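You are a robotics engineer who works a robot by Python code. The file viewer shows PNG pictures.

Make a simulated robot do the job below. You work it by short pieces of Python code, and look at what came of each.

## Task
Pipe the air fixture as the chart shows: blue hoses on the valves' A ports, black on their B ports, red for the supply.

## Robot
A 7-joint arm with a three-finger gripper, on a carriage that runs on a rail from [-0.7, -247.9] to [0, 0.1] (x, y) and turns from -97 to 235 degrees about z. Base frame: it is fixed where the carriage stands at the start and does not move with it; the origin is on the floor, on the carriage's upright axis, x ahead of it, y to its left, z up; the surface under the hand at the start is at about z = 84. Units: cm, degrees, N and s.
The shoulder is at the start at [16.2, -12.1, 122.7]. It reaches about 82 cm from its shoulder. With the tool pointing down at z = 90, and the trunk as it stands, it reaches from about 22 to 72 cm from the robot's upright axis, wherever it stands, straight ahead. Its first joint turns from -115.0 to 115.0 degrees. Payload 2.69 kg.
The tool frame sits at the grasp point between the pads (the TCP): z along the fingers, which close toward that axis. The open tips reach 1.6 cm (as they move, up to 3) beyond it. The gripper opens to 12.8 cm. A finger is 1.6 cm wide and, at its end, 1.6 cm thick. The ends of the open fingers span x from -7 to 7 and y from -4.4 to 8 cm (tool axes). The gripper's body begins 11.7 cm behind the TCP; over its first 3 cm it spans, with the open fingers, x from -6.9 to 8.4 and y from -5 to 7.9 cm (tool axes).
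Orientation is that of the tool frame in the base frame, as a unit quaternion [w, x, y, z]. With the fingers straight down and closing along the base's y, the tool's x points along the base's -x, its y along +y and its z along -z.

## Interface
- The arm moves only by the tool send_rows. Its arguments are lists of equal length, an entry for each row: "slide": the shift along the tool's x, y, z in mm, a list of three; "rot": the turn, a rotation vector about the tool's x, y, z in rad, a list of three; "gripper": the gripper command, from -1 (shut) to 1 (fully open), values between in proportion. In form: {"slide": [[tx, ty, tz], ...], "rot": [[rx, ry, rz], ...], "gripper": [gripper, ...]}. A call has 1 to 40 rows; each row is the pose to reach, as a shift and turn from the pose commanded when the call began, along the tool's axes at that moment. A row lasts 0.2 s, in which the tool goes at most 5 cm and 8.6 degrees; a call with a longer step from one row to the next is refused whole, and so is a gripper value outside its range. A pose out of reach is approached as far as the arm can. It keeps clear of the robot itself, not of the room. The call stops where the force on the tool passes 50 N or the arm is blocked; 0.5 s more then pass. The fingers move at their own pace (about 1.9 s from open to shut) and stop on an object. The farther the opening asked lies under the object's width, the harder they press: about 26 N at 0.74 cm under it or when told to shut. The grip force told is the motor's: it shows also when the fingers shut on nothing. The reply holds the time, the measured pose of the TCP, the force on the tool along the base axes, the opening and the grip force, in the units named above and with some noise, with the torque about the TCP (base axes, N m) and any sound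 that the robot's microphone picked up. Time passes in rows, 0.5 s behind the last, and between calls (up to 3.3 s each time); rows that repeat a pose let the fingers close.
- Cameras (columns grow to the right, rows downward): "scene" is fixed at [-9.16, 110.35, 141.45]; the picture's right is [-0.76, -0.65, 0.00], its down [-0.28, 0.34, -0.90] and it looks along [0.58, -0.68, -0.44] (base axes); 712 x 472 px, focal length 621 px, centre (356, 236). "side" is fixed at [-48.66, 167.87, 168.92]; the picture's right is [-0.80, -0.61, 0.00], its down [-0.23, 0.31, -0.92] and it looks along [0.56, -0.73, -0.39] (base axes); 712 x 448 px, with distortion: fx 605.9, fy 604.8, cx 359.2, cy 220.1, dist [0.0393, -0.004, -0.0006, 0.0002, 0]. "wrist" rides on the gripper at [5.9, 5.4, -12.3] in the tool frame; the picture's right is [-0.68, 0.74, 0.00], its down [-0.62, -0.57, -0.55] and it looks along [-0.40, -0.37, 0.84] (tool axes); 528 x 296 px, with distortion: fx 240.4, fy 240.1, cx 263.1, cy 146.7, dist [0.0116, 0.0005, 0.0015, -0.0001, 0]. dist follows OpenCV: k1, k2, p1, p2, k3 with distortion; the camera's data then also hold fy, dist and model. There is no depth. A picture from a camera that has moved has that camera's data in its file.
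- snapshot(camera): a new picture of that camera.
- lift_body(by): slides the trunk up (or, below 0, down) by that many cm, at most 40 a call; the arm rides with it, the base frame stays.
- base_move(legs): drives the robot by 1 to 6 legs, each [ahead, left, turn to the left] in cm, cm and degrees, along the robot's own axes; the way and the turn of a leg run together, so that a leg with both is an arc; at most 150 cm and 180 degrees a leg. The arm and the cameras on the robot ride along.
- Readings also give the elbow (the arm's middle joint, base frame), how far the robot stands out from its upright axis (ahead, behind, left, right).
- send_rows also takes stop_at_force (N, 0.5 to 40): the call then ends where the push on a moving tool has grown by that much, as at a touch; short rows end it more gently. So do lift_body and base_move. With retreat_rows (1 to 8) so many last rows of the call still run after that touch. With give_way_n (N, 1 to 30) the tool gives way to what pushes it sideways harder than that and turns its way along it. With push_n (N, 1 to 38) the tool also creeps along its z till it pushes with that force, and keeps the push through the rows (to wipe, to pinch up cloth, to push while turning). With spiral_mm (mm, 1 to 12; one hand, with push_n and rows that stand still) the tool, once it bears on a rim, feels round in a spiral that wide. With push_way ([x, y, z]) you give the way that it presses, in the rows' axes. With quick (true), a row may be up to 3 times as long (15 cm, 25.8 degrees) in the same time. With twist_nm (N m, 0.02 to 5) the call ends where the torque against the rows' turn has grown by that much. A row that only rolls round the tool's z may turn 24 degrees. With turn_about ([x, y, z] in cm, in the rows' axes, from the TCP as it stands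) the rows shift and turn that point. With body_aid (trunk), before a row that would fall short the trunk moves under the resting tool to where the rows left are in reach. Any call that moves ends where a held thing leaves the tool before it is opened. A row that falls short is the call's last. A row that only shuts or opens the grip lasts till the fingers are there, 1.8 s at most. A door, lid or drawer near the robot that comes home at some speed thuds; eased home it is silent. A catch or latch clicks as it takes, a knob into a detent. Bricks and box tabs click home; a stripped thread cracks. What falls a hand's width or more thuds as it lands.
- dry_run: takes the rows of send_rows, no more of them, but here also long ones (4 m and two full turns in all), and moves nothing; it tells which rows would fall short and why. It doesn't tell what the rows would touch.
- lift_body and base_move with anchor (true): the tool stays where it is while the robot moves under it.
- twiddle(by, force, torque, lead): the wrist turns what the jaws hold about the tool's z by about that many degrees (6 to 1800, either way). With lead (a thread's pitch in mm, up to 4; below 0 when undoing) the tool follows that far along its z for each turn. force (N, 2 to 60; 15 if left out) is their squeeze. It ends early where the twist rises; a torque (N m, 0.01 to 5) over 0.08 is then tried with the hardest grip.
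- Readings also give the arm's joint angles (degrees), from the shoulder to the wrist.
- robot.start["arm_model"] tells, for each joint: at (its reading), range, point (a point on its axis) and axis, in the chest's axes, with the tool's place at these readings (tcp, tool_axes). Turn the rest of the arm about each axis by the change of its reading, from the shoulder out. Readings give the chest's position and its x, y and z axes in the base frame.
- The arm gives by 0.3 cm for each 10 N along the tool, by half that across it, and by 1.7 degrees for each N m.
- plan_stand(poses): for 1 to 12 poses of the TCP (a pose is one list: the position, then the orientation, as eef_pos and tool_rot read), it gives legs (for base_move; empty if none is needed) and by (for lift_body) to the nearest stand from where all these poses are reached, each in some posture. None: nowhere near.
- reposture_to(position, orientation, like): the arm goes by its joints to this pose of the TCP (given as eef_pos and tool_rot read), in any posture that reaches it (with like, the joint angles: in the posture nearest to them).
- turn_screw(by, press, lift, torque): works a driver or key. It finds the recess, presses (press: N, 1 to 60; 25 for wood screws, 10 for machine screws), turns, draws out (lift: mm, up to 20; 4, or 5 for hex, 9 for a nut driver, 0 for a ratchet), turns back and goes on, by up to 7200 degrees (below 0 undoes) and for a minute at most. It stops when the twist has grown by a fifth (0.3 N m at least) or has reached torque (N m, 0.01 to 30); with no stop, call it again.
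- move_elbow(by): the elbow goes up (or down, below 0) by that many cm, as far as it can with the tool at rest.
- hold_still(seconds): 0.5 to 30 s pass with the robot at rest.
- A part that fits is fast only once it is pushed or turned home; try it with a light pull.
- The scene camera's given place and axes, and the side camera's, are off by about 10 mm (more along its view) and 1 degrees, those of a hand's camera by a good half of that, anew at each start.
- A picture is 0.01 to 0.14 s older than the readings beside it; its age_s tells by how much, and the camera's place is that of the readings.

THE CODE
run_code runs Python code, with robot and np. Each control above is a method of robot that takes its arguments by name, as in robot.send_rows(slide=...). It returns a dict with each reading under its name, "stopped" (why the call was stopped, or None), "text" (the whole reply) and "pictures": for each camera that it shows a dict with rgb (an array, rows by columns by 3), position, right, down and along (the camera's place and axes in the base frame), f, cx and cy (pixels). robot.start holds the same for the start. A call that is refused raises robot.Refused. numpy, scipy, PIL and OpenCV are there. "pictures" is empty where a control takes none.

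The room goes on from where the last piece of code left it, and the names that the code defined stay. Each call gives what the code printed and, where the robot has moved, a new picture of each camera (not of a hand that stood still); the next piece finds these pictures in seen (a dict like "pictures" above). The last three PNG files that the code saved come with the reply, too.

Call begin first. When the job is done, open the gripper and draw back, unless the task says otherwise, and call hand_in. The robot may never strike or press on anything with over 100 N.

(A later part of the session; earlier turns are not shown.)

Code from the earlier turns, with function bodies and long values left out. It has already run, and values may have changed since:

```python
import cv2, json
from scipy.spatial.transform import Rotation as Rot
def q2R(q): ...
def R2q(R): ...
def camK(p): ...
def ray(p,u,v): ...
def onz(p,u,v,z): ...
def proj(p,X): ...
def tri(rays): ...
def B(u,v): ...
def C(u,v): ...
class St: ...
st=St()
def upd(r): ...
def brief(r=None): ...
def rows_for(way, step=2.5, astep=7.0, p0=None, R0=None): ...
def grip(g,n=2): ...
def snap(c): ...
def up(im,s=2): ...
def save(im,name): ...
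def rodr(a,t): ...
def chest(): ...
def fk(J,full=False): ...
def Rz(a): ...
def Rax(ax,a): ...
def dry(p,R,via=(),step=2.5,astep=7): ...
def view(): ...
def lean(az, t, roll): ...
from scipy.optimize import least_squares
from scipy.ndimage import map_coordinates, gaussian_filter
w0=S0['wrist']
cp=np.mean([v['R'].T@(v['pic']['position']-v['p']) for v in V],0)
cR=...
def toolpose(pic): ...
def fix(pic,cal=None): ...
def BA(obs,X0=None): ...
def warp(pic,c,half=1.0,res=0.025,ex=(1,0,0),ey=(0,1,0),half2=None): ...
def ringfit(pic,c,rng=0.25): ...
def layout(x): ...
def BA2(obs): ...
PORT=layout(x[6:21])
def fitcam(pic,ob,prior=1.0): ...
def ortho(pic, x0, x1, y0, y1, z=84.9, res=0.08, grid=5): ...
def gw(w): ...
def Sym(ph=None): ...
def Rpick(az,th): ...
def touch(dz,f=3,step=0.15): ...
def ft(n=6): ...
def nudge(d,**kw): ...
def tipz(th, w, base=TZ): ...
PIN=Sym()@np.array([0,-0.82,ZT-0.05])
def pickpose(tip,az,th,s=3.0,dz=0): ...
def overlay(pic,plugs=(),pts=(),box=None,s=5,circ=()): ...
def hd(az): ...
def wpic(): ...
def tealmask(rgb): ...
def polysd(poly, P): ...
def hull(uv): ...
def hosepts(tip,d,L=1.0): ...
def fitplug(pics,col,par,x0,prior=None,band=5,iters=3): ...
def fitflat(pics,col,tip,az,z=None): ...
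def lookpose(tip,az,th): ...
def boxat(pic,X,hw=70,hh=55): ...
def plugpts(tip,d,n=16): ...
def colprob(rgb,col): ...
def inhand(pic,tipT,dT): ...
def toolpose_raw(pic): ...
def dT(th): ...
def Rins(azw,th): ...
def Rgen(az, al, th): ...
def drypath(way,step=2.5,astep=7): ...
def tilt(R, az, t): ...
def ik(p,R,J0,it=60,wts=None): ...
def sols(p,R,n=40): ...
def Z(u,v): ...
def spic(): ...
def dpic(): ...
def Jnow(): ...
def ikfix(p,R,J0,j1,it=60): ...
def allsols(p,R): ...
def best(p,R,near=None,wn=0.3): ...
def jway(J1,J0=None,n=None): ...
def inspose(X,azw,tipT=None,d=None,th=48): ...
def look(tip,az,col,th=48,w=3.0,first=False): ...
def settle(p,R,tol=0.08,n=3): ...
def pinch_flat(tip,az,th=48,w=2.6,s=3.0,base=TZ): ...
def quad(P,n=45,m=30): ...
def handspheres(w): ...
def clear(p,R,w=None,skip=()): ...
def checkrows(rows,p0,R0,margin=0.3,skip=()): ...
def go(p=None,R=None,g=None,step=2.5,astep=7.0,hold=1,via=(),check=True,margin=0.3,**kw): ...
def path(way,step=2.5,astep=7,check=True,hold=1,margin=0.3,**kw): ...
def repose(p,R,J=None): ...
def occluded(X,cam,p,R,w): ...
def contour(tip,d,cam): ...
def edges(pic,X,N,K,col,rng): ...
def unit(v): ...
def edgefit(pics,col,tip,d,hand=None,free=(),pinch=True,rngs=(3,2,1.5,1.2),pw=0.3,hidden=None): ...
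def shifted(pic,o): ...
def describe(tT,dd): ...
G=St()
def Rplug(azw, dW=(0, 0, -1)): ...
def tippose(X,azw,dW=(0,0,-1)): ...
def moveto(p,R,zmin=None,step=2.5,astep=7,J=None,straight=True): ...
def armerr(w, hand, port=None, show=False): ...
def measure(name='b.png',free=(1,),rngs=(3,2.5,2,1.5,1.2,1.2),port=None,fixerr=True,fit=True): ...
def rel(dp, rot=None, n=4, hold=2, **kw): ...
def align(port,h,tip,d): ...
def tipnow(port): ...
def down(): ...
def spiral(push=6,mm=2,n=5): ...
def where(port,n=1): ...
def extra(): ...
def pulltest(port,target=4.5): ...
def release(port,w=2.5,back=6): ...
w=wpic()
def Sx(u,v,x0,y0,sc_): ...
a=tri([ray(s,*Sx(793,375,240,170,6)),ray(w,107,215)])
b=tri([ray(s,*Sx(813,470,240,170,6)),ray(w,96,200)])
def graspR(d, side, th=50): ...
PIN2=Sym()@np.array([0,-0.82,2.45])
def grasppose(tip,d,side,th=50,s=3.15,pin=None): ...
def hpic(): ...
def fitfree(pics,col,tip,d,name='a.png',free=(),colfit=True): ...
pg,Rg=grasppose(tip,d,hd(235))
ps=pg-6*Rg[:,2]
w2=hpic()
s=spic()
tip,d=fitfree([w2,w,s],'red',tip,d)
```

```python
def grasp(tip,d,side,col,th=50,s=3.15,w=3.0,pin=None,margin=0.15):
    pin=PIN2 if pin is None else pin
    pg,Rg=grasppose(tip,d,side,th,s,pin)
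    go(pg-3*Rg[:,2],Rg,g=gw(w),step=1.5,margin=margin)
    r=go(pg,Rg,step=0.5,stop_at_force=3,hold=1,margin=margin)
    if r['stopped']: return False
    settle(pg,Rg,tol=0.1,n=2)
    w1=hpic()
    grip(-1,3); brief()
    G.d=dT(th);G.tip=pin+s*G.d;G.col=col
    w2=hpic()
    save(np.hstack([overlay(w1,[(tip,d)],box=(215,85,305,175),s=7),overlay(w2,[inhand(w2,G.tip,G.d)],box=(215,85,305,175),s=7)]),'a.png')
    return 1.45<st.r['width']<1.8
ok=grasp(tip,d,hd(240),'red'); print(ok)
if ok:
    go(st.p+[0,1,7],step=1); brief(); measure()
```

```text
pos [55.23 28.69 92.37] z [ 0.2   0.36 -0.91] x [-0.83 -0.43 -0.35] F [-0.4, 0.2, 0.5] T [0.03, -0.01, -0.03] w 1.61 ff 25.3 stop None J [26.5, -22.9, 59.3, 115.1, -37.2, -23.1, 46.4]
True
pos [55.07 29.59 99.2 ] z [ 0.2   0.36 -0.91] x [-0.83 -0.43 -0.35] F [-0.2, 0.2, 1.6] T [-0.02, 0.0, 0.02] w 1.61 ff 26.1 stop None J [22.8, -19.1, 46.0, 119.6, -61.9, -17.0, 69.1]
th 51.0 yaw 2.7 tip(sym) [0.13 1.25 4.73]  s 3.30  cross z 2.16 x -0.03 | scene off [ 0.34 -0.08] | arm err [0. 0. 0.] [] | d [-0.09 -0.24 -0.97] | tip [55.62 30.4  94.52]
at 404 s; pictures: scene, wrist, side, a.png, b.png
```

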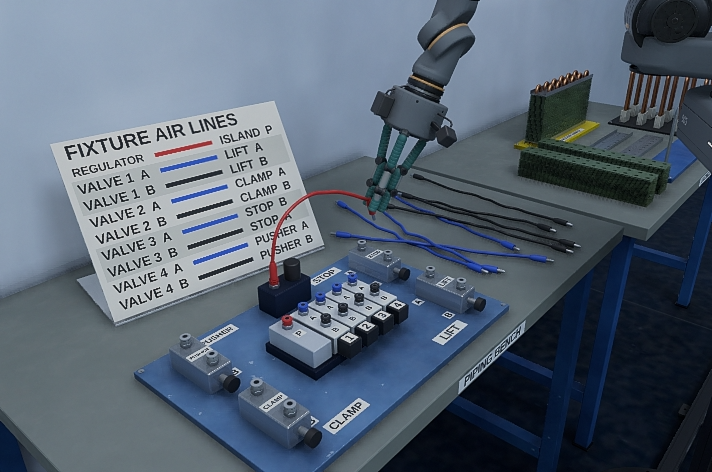

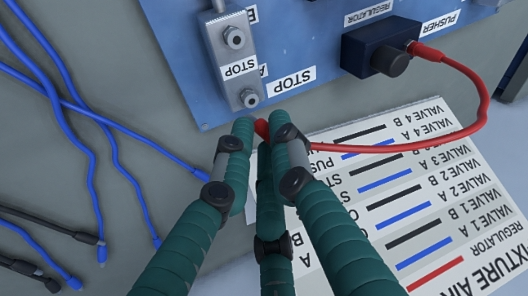

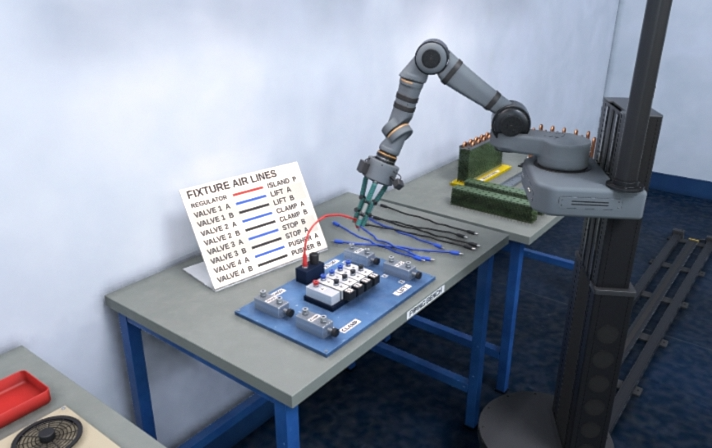

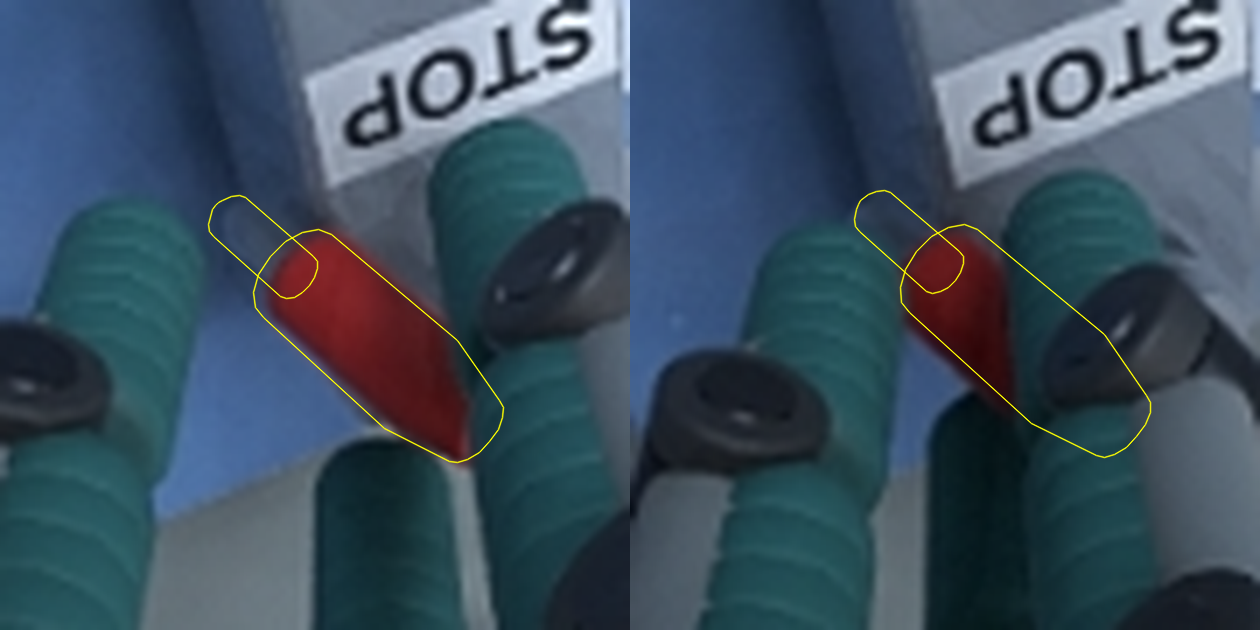

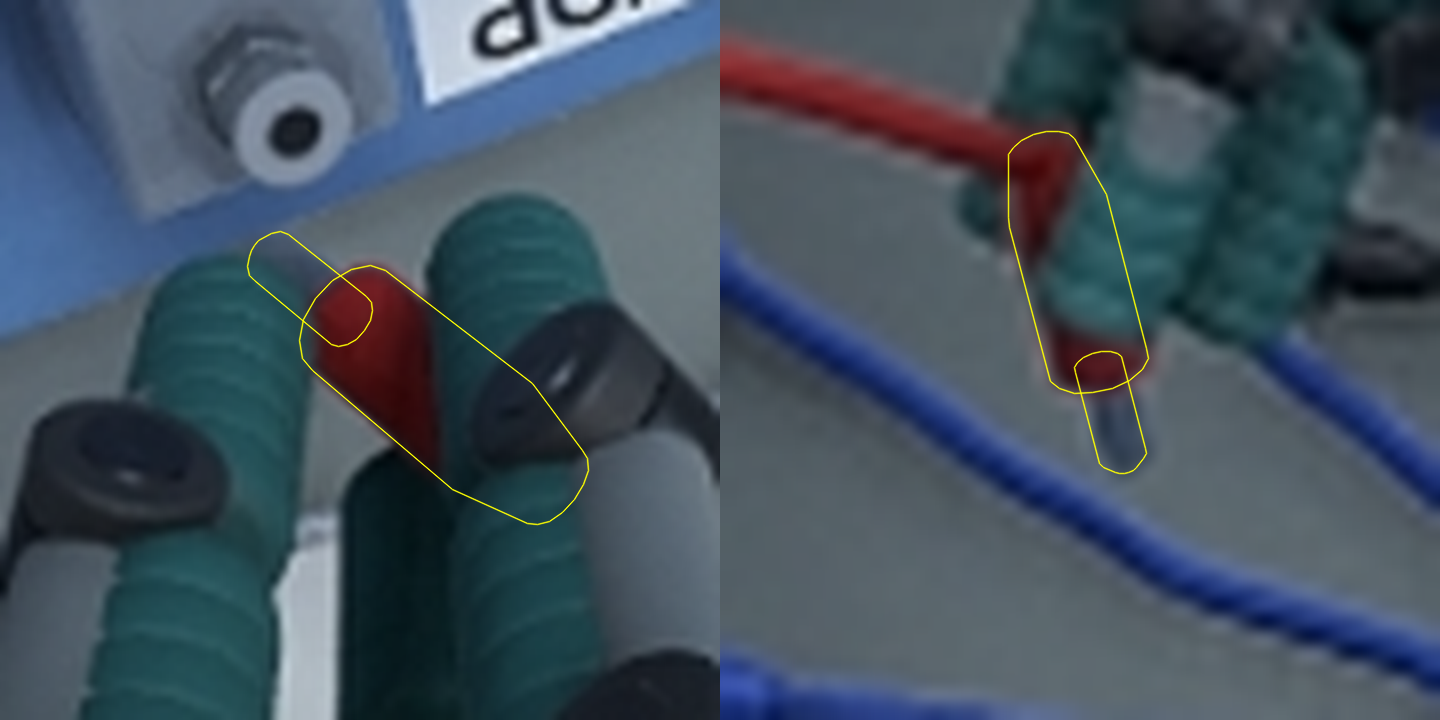

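```python
def hover(port,azw,via=(),h=1.2,step=1.5,astep=4):
    ph,Rh=tippose(PORT[port]+[0,0,h],azw)
    print('seated clearance',clear(*tippose(PORT[port]-[0,0,1.6],azw))[:3])
    way=[tippose(X,a) for X,a in via]+[(ph+[0,0,2],Rh),(ph,Rh)]
    path(way,step=step,astep=astep,hold=3); brief()
    return measure(port=port)
tip,d=hover('P',205,via=[([49,40,98],225),([46,52,97],210)])
save(up(G.s['rgb'][170:350,220:440],5),'a.png')
```

```text
seated clearance [(0.27, 'P'), (0.65, 'island'), (1.44, 'B1')]
pos [46.8  58.02 97.02] z [ 0.57  0.27 -0.77] x [-0.82  0.24 -0.52] F [-0.9, -0.6, -0.3] T [0.01, 0.03, -0.01] w 1.61 ff 25.7 stop None J [-23.9, -10.2, 61.7, 97.6, 73.4, -30.4, 11.2]
th 46.0 yaw 1.8 tip(sym) [0.09 1.37 4.59]  s 3.15  cross z 2.32 x -0.01 | scene off [-0.7  -0.01] | arm err [0.06 0.   0.09] ['B1', 'B2', 'B3', 'B4', 'P'] | d [-0.09 -0.02 -1.  ] | tip [-0.09  0.13  1.29]
at 410 s; pictures: scene, wrist, side, b.png, a.png
```

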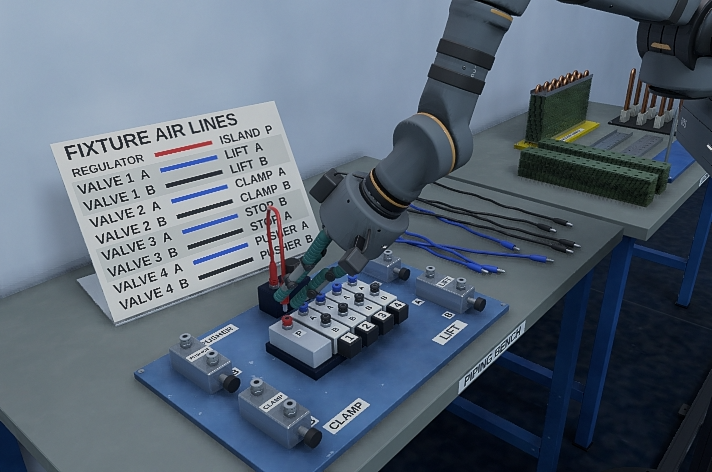

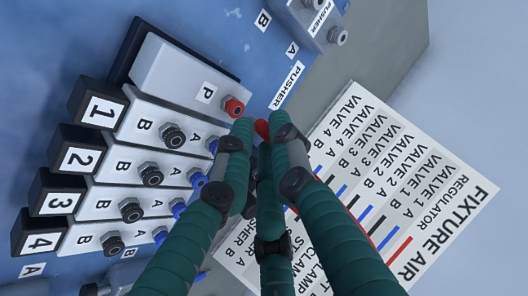

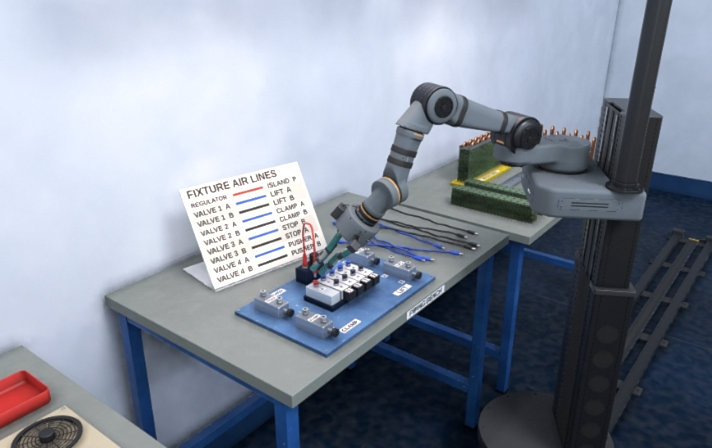

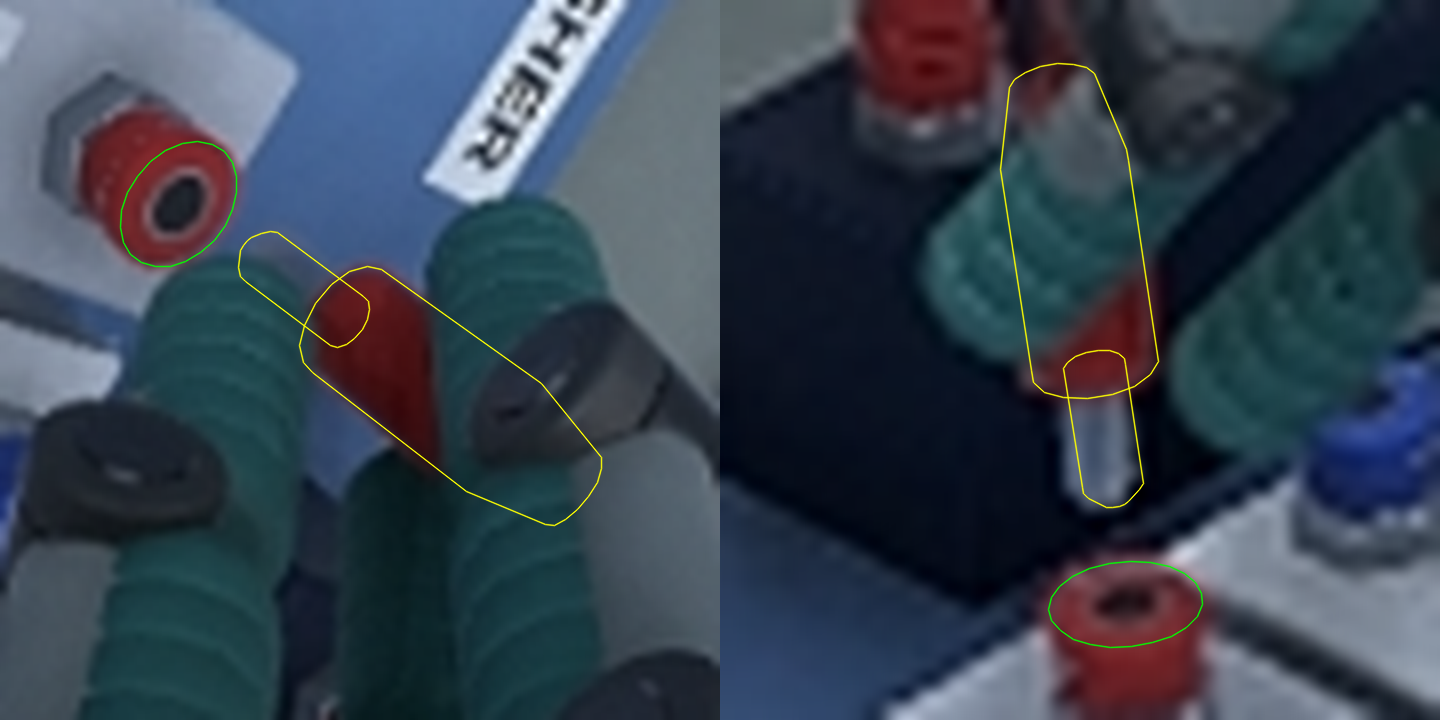

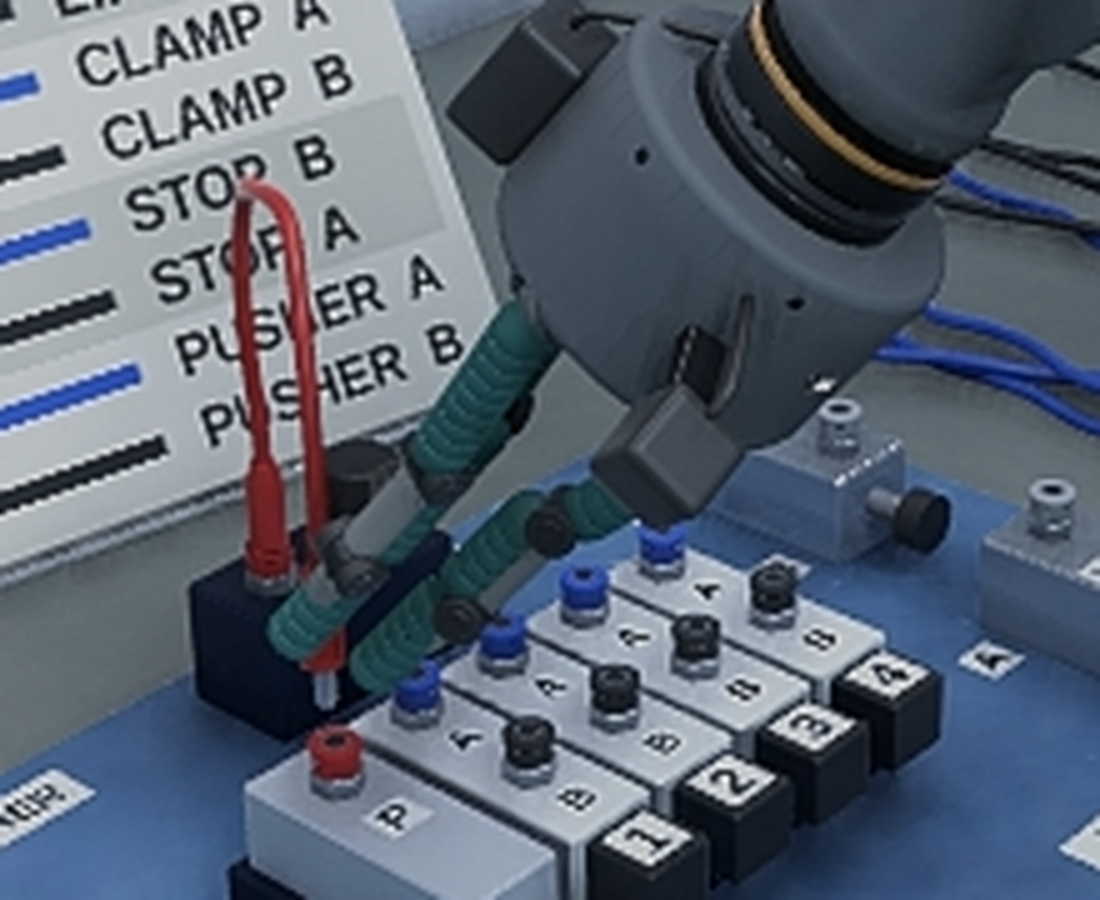

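```python
def edges(pic,X,N,K,col,rng):
    uv=proj(pic,X); n=proj(pic,X+0.05*N)-uv; n/=np.linalg.norm(n,axis=1)[:,None]
    t=np.arange(-rng-1.5,rng+1.51,0.25); P=uv[:,None]+t[None,:,None]*n[:,None]
    f=pic['rgb'].astype(np.float32); tg=np.c_[-n[:,1],n[:,0]]
    S=sum(cv2.remap(f,(P[...,0]+k*tg[:,None,0]).astype(np.float32),(P[...,1]+k*tg[:,None,1]).astype(np.float32),cv2.INTER_CUBIC) for k in(-0.6,0,0.6))/3
    Gr=S[:,4:]-S[:,:-4]; tt=t[2:-2]
    g=np.linalg.norm(Gr,axis=2)
    if col=='black': gb=np.maximum(Gr.sum(2)/1.7,0)
    else:
        ch=(S[...,0]-0.5*(S[...,1]+S[...,2])) if col=='red' else (S[...,2]-0.5*(S[...,0]+S[...,1]))
        cn=ch/(S.sum(2)+30)
        drop=cn[:,:-4]-cn[:,4:]; drop=np.clip(gaussian_filter(drop,(0,3))/0.03,0.1,1)
        gb=g*drop
    g=np.where(K[:,None]>0,gb,g)*np.exp(-0.5*(tt/rng)**2)
    k=g.argmax(1); gm=g.max(1)
    ww=np.maximum(g-0.6*gm[:,None],0)*(np.abs(tt[None]-tt[k][:,None])<1.1); off=(ww*tt).sum(1)/(ww.sum(1)+1e-6)
    return uv+off[:,None]*n,n,np.clip(gm/15,0,1)*np.where(K==2,0.0,1)
import inspect
def edgefit(pics,col,tip,d,hand=None,free=(),pinch=True,rngs=(3,2,1.5,1.2),pw=0.3,offw=0.15):
    tip=np.array(tip,float);d=unit(d);t0,d0=tip.copy(),d.copy();offs=np.zeros((len(pics),2))
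    for rng in rngs:
        M=[]
        for i,pic in enumerate(pics):
            X,N,K=contour(tip,d,pic['position']); hh=pic.get('hand',hand)
            vis=np.ones(len(X),bool) if hh is None else ~occluded(X,pic['position'],*hh)
            q=shifted(pic,offs[i])
            if vis.sum()==0 or pic.get('skip'): M.append(None);continue
            e,n,wt=edges(q,X[vis],N[vis],K[vis],col,rng); M.append((X[vis],e,n,wt))
        a=unit(np.cross(d,[0.3,0.2,0.9] if abs(d[2])<0.8 else [1,0,0]));b=np.cross(d,a);c=tip-2*d
        def upd_(x):
            Q=Rot.from_rotvec(x[3]*a+x[4]*b).as_matrix(); return Q,c+x[:3]
        def f(x):
            Q,c2=upd_(x);out=[]
            for i,m in enumerate(M):
                o=x[5+2*i:7+2*i]
                if m is not None: out.append((((proj(pics[i],(m[0]-c)@Q.T+c2)+o)-m[1])*m[2]).sum(1)*m[3])
                out.append(np.repeat(o*(offw if i in free else 30)/3,9))
            t2=c2+2*Q@d;d2=Q@d
            out.append((t2-t0)*pw);out.append((d2-d0)*pw*5)
            if pinch and hand is not None:
                p,R,w=hand;xs=R@Sym()[:,0]; pc=p+R@PIN; s=(t2-pc)@d2
                out.append(np.repeat([((t2-s*d2-pc)@xs)*4,(d2@xs-0.015)*4],9))
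            return np.concatenate(out)
        s=least_squares(f,np.r_[np.zeros(5),offs.ravel()],loss='soft_l1',f_scale=0.3)
        Q,c2=upd_(s.x);d=Q@d;tip=c2+2*d;offs=s.x[5:].reshape(-1,2)
    G.M=M
    return tip,d,offs
def measure(name='b.png',rngs=(3,2.5,2,1.5,1.2,1.2),port=None,fit=True,noscene=False):
    w=wpic();s=spic();p,R=toolpose_raw(w);hand=(p,R,st.r['width'])
    t=np.zeros(3);used=[]
    if port:
        t,used=armerr(w,hand,port); w['position']=w['position']+t; hand=(p+t,R,hand[2])
    s['skip']=noscene
    if fit:
        tip,d,offs=edgefit([w,s],G.col,p+t+R@G.tip,R@G.d,hand,free=(1,),rngs=rngs,offw=3 if len(used)>=2 else 0.6)
        G.tip=R.T@(tip-p-t);G.d=R.T@d
    else: tip,d,offs=p+t+R@G.tip,R@G.d,np.zeros((2,2))
    G.w=w;G.s=s;G.t=t;G.p=p;G.R=R
    print(describe(G.tip,G.d),'| scene off',offs[1],'| arm err',t,used,'| d',d,'| tip',tip if port is None else tip-PORT[port])
    cc=[] if port is None else [PORT[port]]
    save(np.hstack([overlay(w,[(tip,d)],box=(215,85,305,175),s=8,circ=cc),overlay(s,[(tip,d)],box=boxat(s,tip-1.3*d,24,24),s=15,circ=cc)]),name)
    return tip,d
for k in range(3): tip,d=measure(port='P')
```

```text
th 50.2 yaw 2.2 tip(sym) [0.12 1.27 4.69]  s 3.27  cross z 2.18 x -0.01 | scene off [0.01 0.05] | arm err [0.06 0.   0.09] ['B1', 'B2', 'B3', 'B4', 'P'] | d [-0.01  0.   -1.  ] | tip [0.05 0.16 1.27]
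th 50.0 yaw 2.1 tip(sym) [0.11 1.28 4.69]  s 3.27  cross z 2.19 x -0.01 | scene off [0.02 0.05] | arm err [0.06 0.   0.09] ['B1', 'B2', 'B3', 'B4', 'P'] | d [-0.02  0.   -1.  ] | tip [0.04 0.16 1.26]
th 50.1 yaw 2.1 tip(sym) [0.11 1.28 4.69]  s 3.27  cross z 2.19 x -0.01 | scene off [0.01 0.04] | arm err [0.06 0.   0.09] ['B1', 'B2', 'B3', 'B4', 'P'] | d [-0.02  0.   -1.  ] | tip [0.04 0.17 1.27]
at 410 s; pictures: b.png
```

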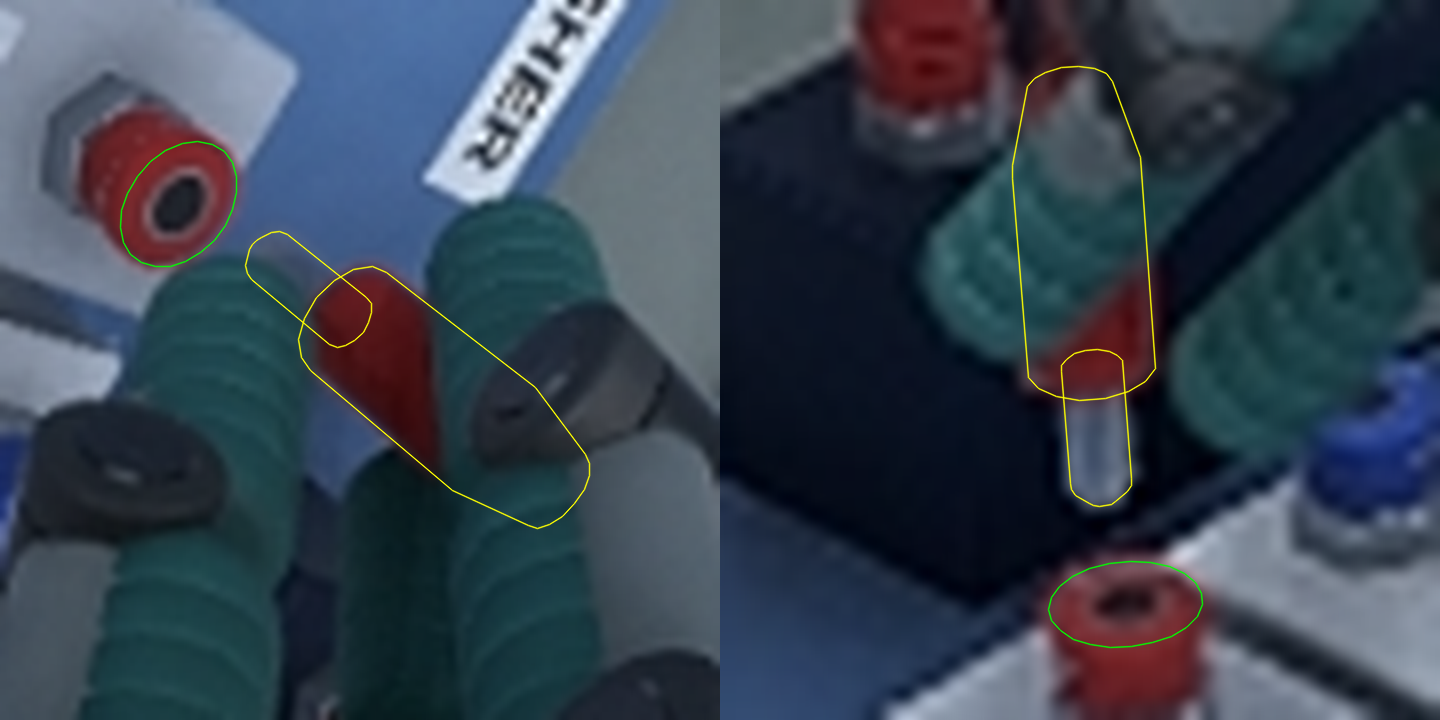

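```python
def mf(): return np.array(st.r['mean force'])
def enter(port,off=(0,0)):
    off=np.r_[off,0.]
    e=where(port)-off
    for k in range(7):
        h=max(0.28,e[2]-0.6)
        if np.hypot(*e[:2])<0.04 and e[2]<0.42: break
        rel([-e[0],-e[1],h-e[2]],n=2,hold=3); e=where(port)-off
    print('aligned',e)
    for k in range(8):
        g=0.7 if e[2]>-0.15 else 0
        rel([-e[0]*g,-e[1]*g,-0.18],n=1,hold=3); e=where(port)-off; F=mf(); print(' ',e,F)
        if F[2]>2.0 and e[2]>-0.27: return False
        if e[2]<-0.42: return True
    return False
def search(port):
    for off in [(0,0)]+[0.09*hd(a)[:2] for a in (0,120,240,60,180,300)]:
        if enter(port,off): print('in at',off); return True
        rel([0,0,0.5],n=2,hold=2)
    return False
def seat(port,fmax=24):
    snapd=False
    for k in range(16):
        F=mf(); lat=np.clip(F[:2]*0.012,-0.04,0.04)
        rel([lat[0],lat[1],-0.22],n=1,hold=2); x=extra(); e=where(port); F=mf(); print(' ',e,F,st.r['width'],x)
        if any('snap' in l for l in x): snapd=True; break
        if F[2]>fmax or e[2]<-1.75: break
    return snapd
def finish(port,**kw):
    if not search(port): print('NOT IN'); return False
    sn=seat(port); measure(port=port,fit=False)
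    if not sn: print('NO SNAP'); return False
    ok=pulltest(port); print('holds',ok)
    if ok: release(port,**kw)
    return ok
if finish('P'):
    go(st.p+[-2,-3,6],step=1.5); s=spic(); save(up(s['rgb'][170:350,220:440],5),'a.png')
```

```text
aligned [ 0.03 -0.03  0.26]
  [-0.02  0.03  0.13] [-0.05  0.22  0.14]
  [ 0.03 -0.03 -0.07] [-0.26 -0.19  0.05]
  [-0.03  0.01 -0.23] [ 0.08  0.14 -0.09]
  [-0.02 -0.01 -0.33] [ 0.13 -0.34  1.4 ]
  [-0.01 -0.01 -0.44] [-1.31 -1.25  2.96]
in at (0, 0)
  [-0.   -0.02 -0.52] [-0.08 -1.25  4.45] 1.61 []
  [-0.01 -0.01 -0.78] [-0.67 -1.6   3.6 ] 1.61 []
  [-0.01 -0.01 -0.85] [-0.51 -1.79  5.97] 1.61 []
  [ 0.01 -0.03 -0.94] [-0.52 -2.19  7.89] 1.61 []
  [ 0.    0.01 -0.98] [-0.47 -2.31 12.29] 1.61 []
  [ 0.07  0.05 -1.07] [-1.1  -1.35 14.46] 1.61 []
  [ 0.07  0.04 -1.4 ] [ 0.17 -1.6  13.28] 1.61 ['heard: snap']
th 50.1 yaw 2.1 tip(sym) [0.11 1.28 4.69]  s 3.27  cross z 2.19 x -0.01 | scene off [0. 0.] | arm err [-0.03  0.04  0.14] ['B1', 'B2', 'B3', 'B4'] | d [-0.    0.01 -1.  ] | tip [ 0.07  0.04 -1.4 ]
unloaded [ 0.06  0.03 -1.4 ] [2.28 0.44 2.25]
pull [-0.04 -0.06 -1.4 ] [ 0.28  0.52 -5.7 ] []
holds True
open 2.44 [-0.16, -0.46, -0.25] []
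pos [43.11 56.1  99.06] z [ 0.57  0.26 -0.78] x [-0.82  0.24 -0.52] F [-0.6, 0.4, -0.1] T [0.02, -0.02, 0.03] w 2.44 ff 0.1 stop None J [-24.1, -14.0, 55.4, 108.5, 71.7, -34.1, 19.7]
at 431 s; pictures: scene, wrist, side, b.png, a.png
```

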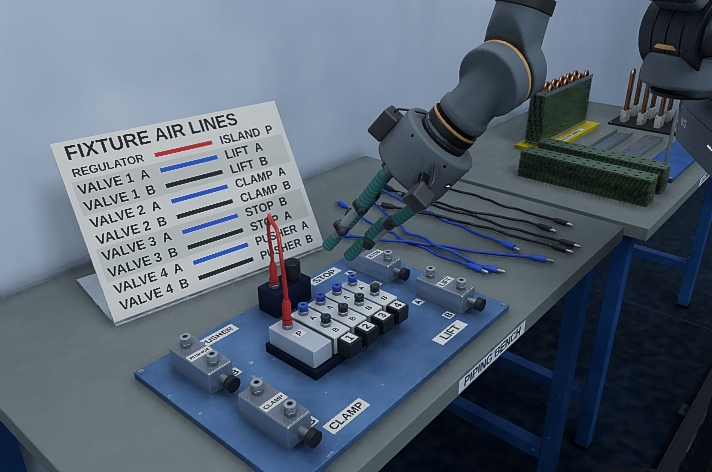

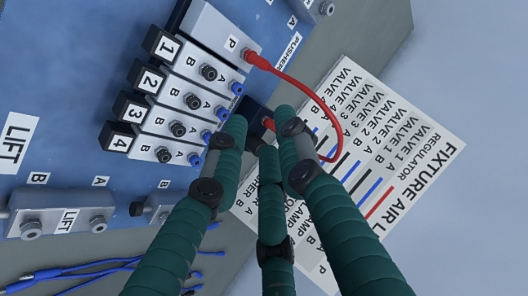

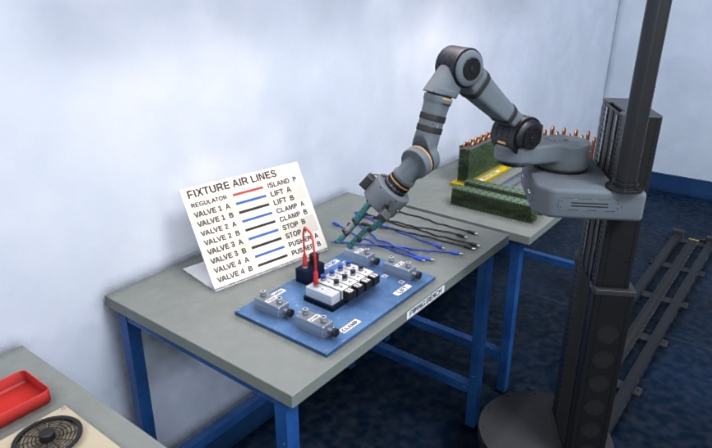

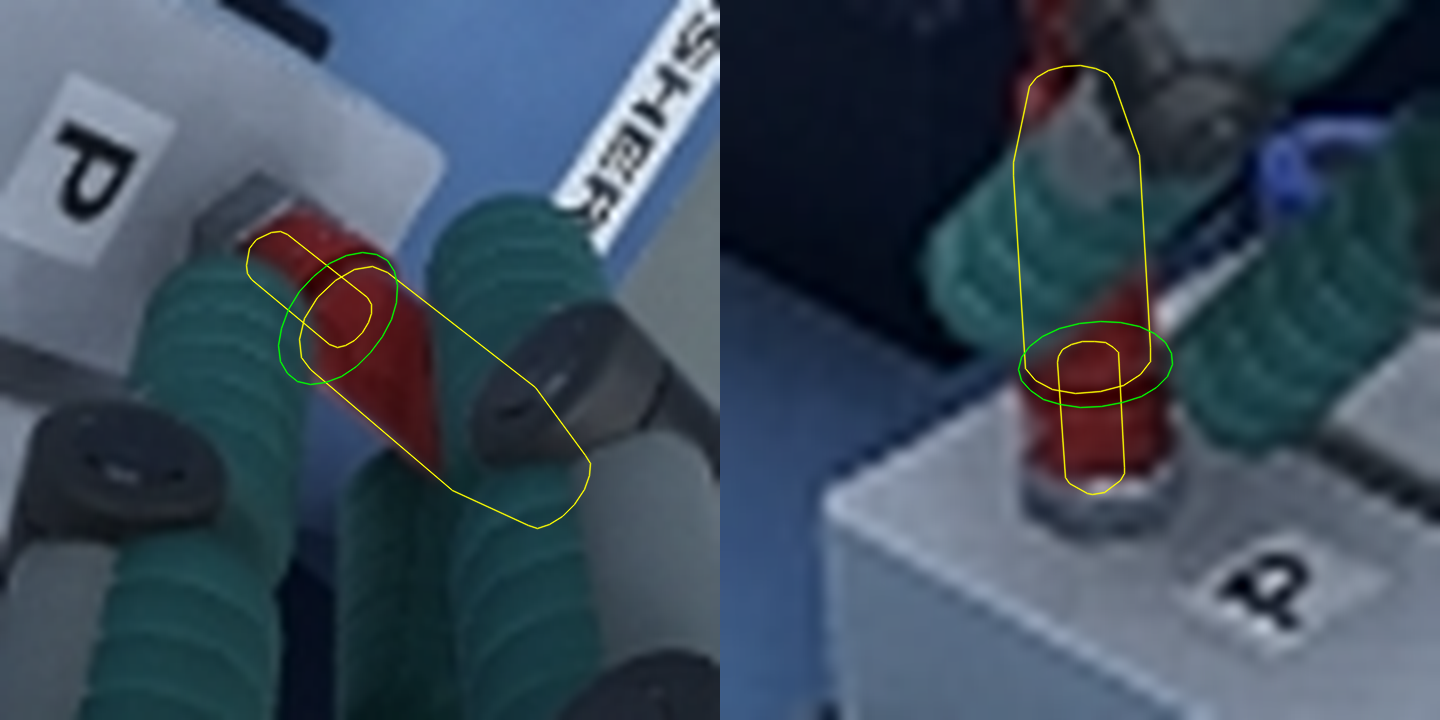

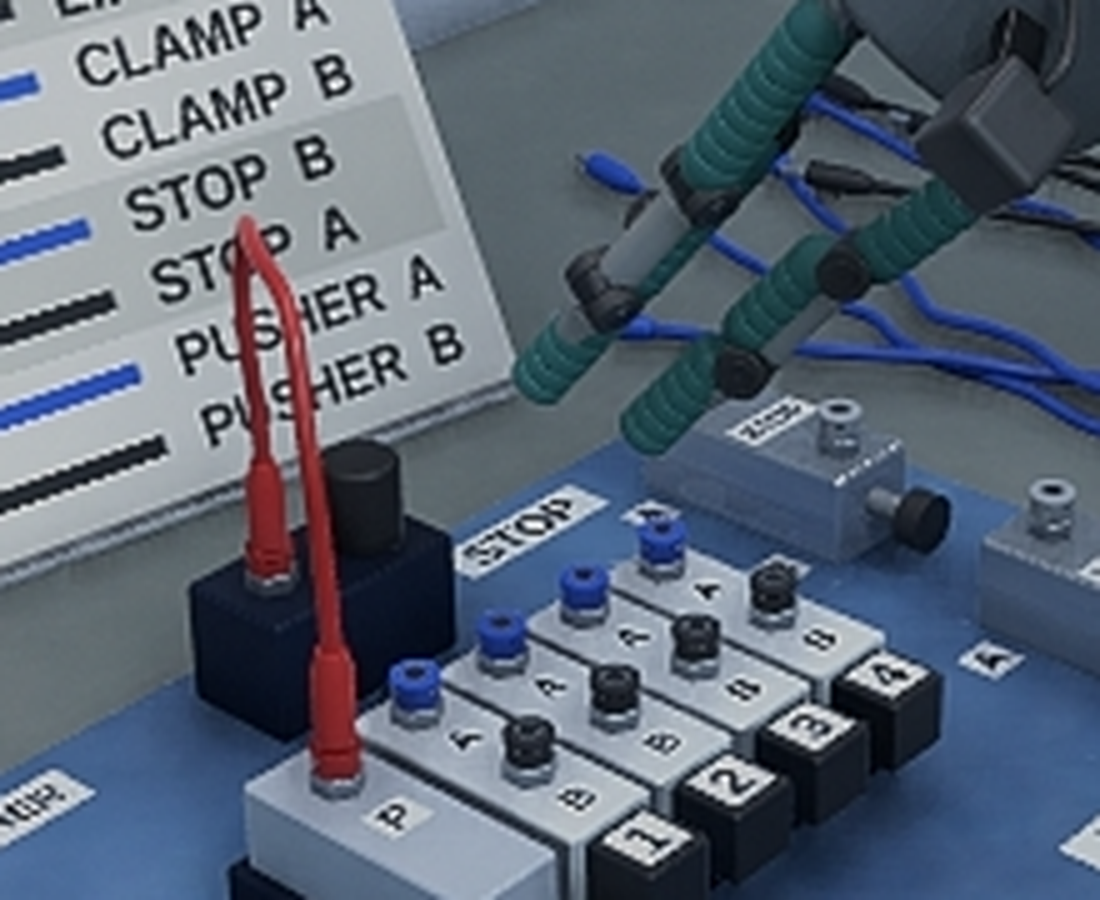

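```python
def overview(p=(66,8,108),az=0,th=25):
    st.g=gw(3); moveto(p,Rpick(az,th)); upd(robot.hold_still(seconds=0.5)); brief()
    w=hpic(); s=spic()
    save(np.hstack([ortho(w,28,90,-20,33,z=84.4,res=0.06),ortho(s,28,90,-20,33,z=84.4,res=0.06)]),'a.png'); return w
go(st.p+[0,-12,5]); w=overview((66,22,110))
```

```text
pos [ 66.16  22.07 110.01] z [ 0.42 -0.   -0.91] x [ 0.78 -0.5   0.37] F [-0.1, 0.9, -0.9] T [0.02, 0.01, 0.03] w 2.97 ff 0.0 stop None J [19.8, -15.0, 34.4, 103.4, -35.7, 25.5, -105.3]
at 443 s; pictures: scene, wrist, side, a.png
```

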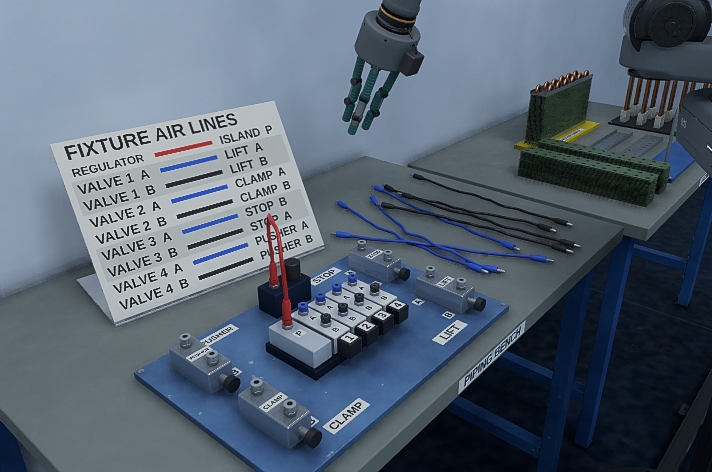

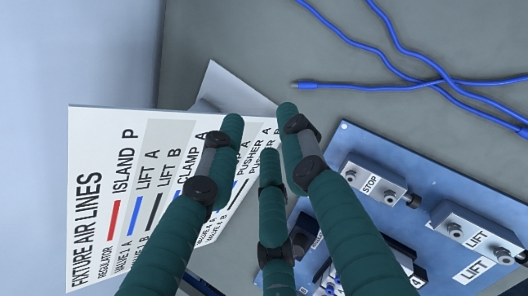

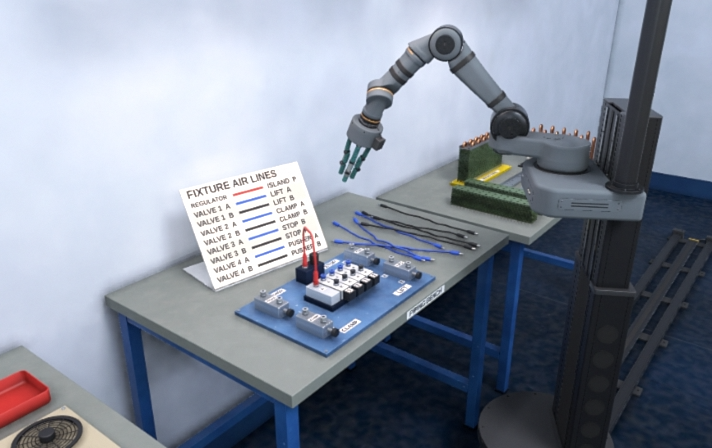

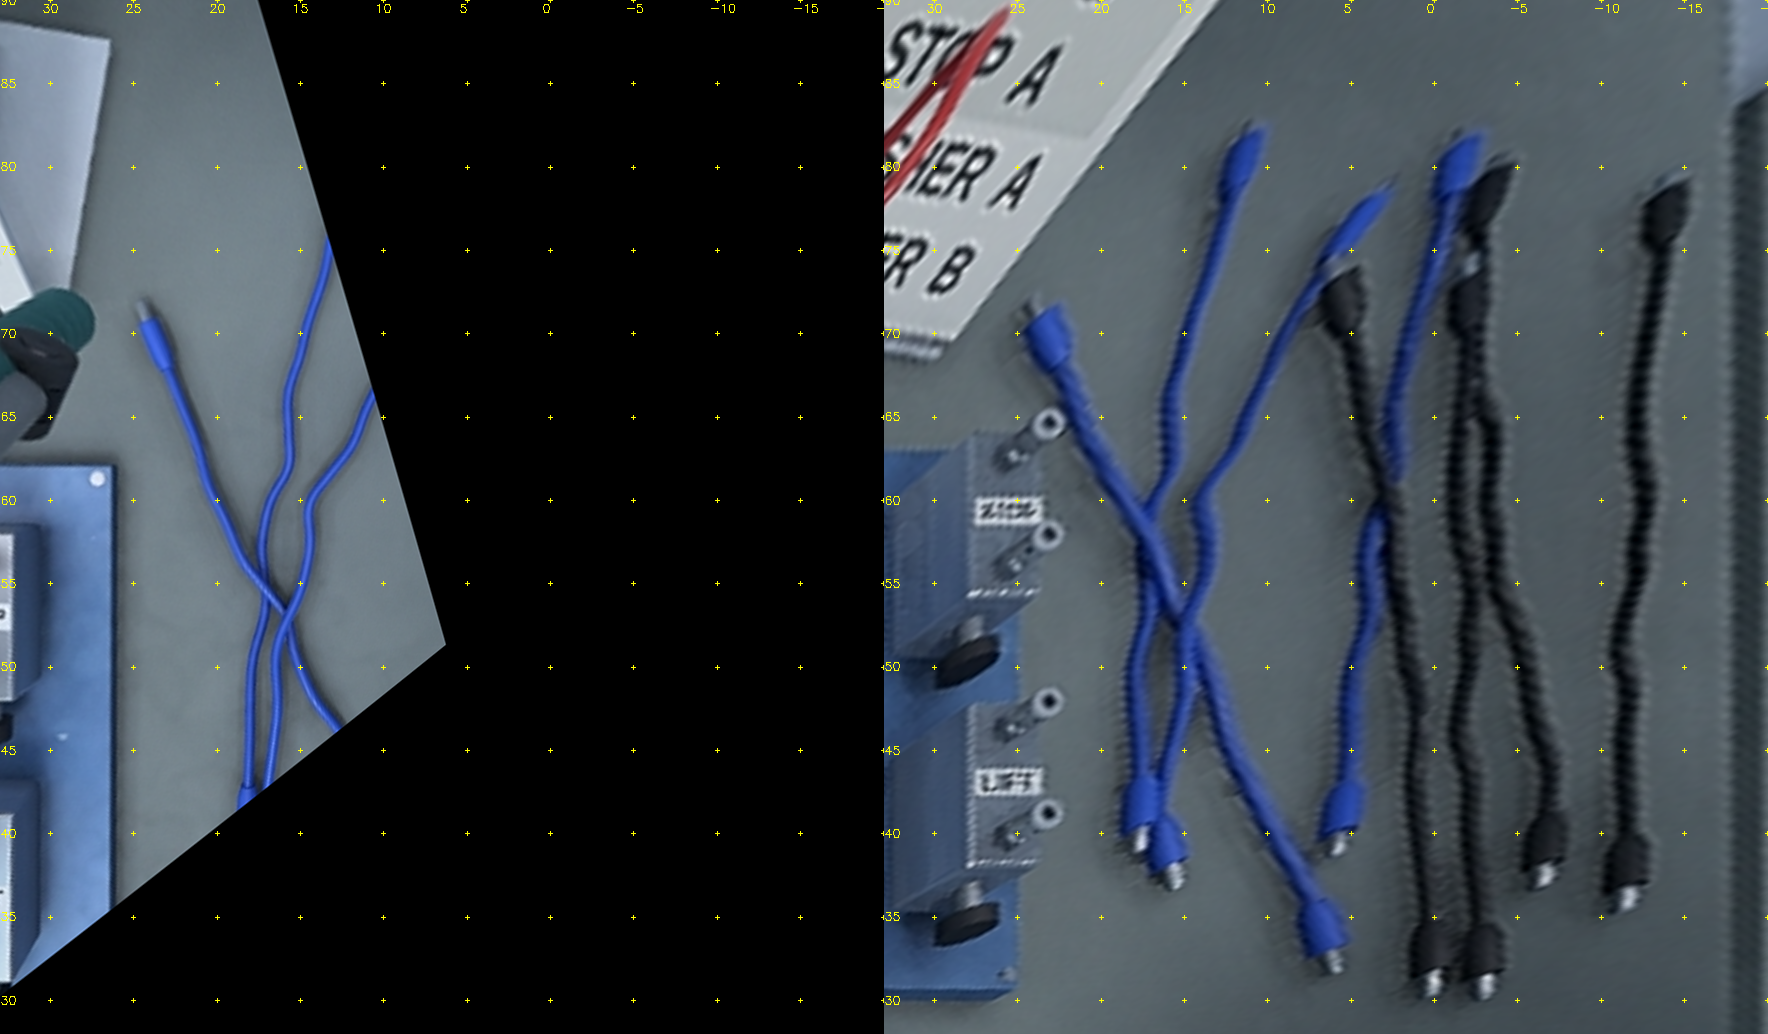

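```python
def virtcam(p,R):
    Rc=R@cR; q=dict(w0); q['position']=np.array(p)+R@cp; q['right'],q['down'],q['along']=Rc.T; return fix(q)
def lookpose(tip,az,th):
    p0,R=pickpose(tip,az,th); X=np.vstack(plugpts(tip,hd(az),8)); bestc=None
    for dz in (4,5,7,9):
        for l in (5,3,1,-1,-3,-6):
            for f in (3,1,-2,-5):
                p=p0+[0,0,dz]+l*hd(az+90)+f*hd(az); q=virtcam(p,R); uv=proj(q,X)
                if uv[:,1].min()<15 or uv[:,0].max()>510 or uv[:,1].max()>280: continue
                if occluded(X,q['position'],p,R,4.2).any() or occluded(X,q['position'],p,R,2.2).any(): continue
                c=clear(p,R,3.0)
                if c[0][0]<2.0: continue
                cost=np.linalg.norm(p-p0)
                if bestc is None or cost<bestc[0]: bestc=(cost,p)
    return bestc[1],R
tip,az,e=fitflat([w],'blue',np.array([72.2,24.6,84.5]),22);print(tip,az,e)
print(clear(*pickpose(tip,az,48),2.6)[:3])
tip,az=look(tip,az,'blue',first=True); brief()
```

```text
[72.02 24.63 84.5 ] 22.336357852587053 0.14586818475370447
[(-0.02, 'table'), (2.82, 'plate'), (3.2, 'chart')]
plug [72.12 24.62 84.5 ] 22.2 0.17
pos [64.75 24.88 91.17] z [ 0.69  0.28 -0.67] x [ 0.72 -0.24  0.65] F [0.2, 0.5, -1.0] T [0.02, -0.02, -0.01] w 2.97 ff 0.0 stop None J [-16.4, 41.7, 73.9, 112.1, 1.3, -63.0, -135.2]
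at 446 s; pictures: scene, wrist, side, a.png
```

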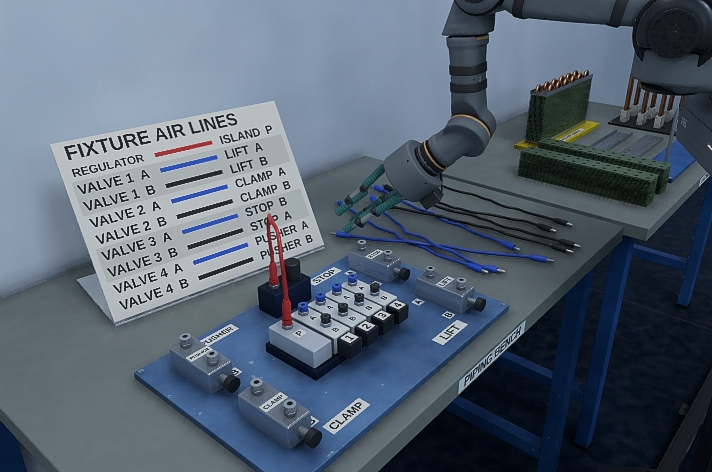

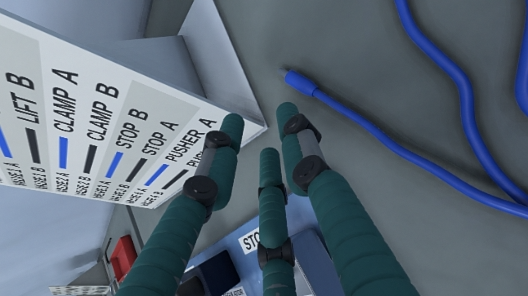

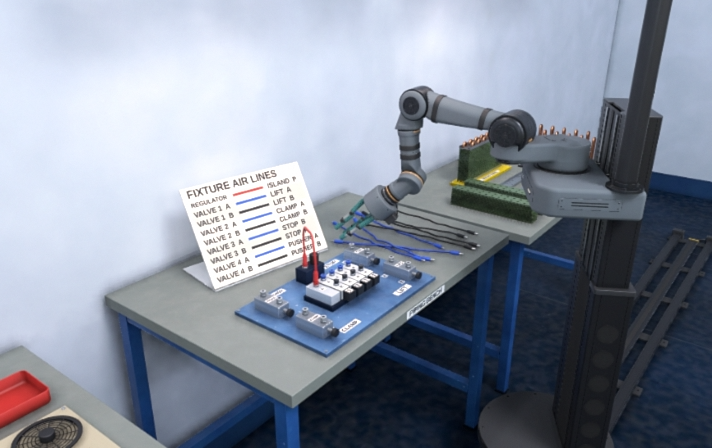

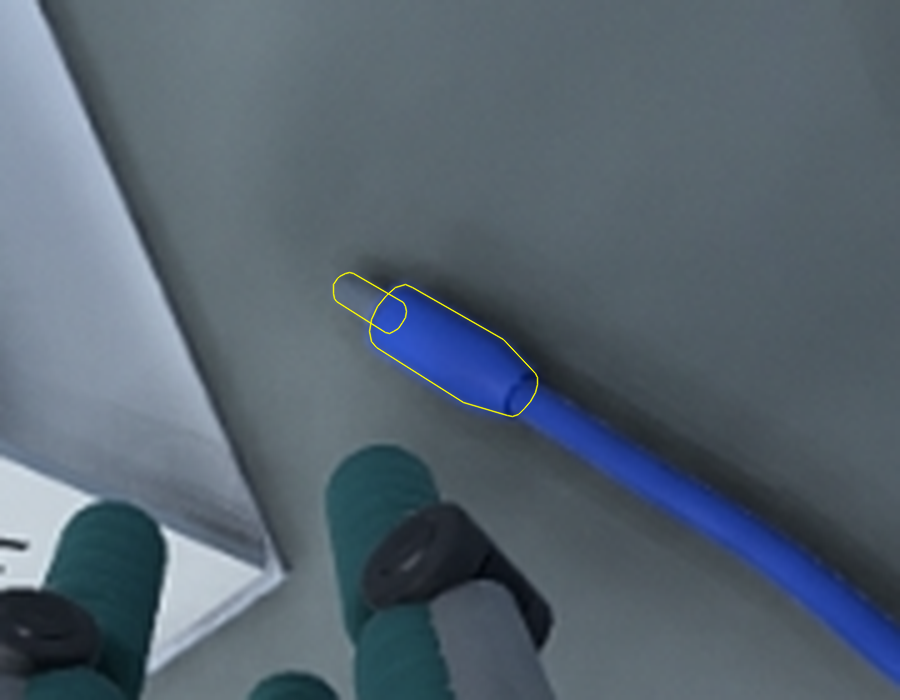

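```python
def took(th,col,s=3.0):
    G.d=dT(th);G.tip=PIN+s*G.d;G.col=col
    w=wpic(); save(overlay(w,[inhand(w,G.tip,G.d)],box=(220,80,330,190),s=5),'b.png')
if pinch_flat(tip,az,th=50,s=3.1):
    took(50,'blue',3.1)
    R=Rpick(8,50)
    path([(st.p+[0.5,-0.5,1.5],st.R),([80,19,90],R),([86,17,95],R),([84,16,108],R),([76,15,121],R),([70,13,128],R)],step=1.5); brief()
```

```text
STOPPED stopped in row 9: the force on the tool changed by as much as was asked; the commanded pose now lies on the row's line, as far along as the tool got
touch at [67.49 22.86 87.26] expected [67.68 22.8 ] 87.21
pos [67.64 22.71 86.97] z [ 0.71  0.29 -0.64] x [ 0.7  -0.26  0.66] F [0.6, 0.5, -0.3] T [0.0, -0.01, 0.0] w 1.61 ff 26.3 stop None J [-11.4, 39.5, 83.5, 100.2, -2.1, -62.5, -134.2]
pos [ 70.15  12.99 127.89] z [ 0.76  0.11 -0.64] x [ 0.62 -0.42  0.66] F [-0.1, -0.3, 0.4] T [-0.01, -0.01, 0.0] w 1.61 ff 25.7 stop None J [24.8, -5.2, 8.1, 117.5, -25.3, 5.7, -125.8]
at 463 s; pictures: scene, wrist, side, b.png
```

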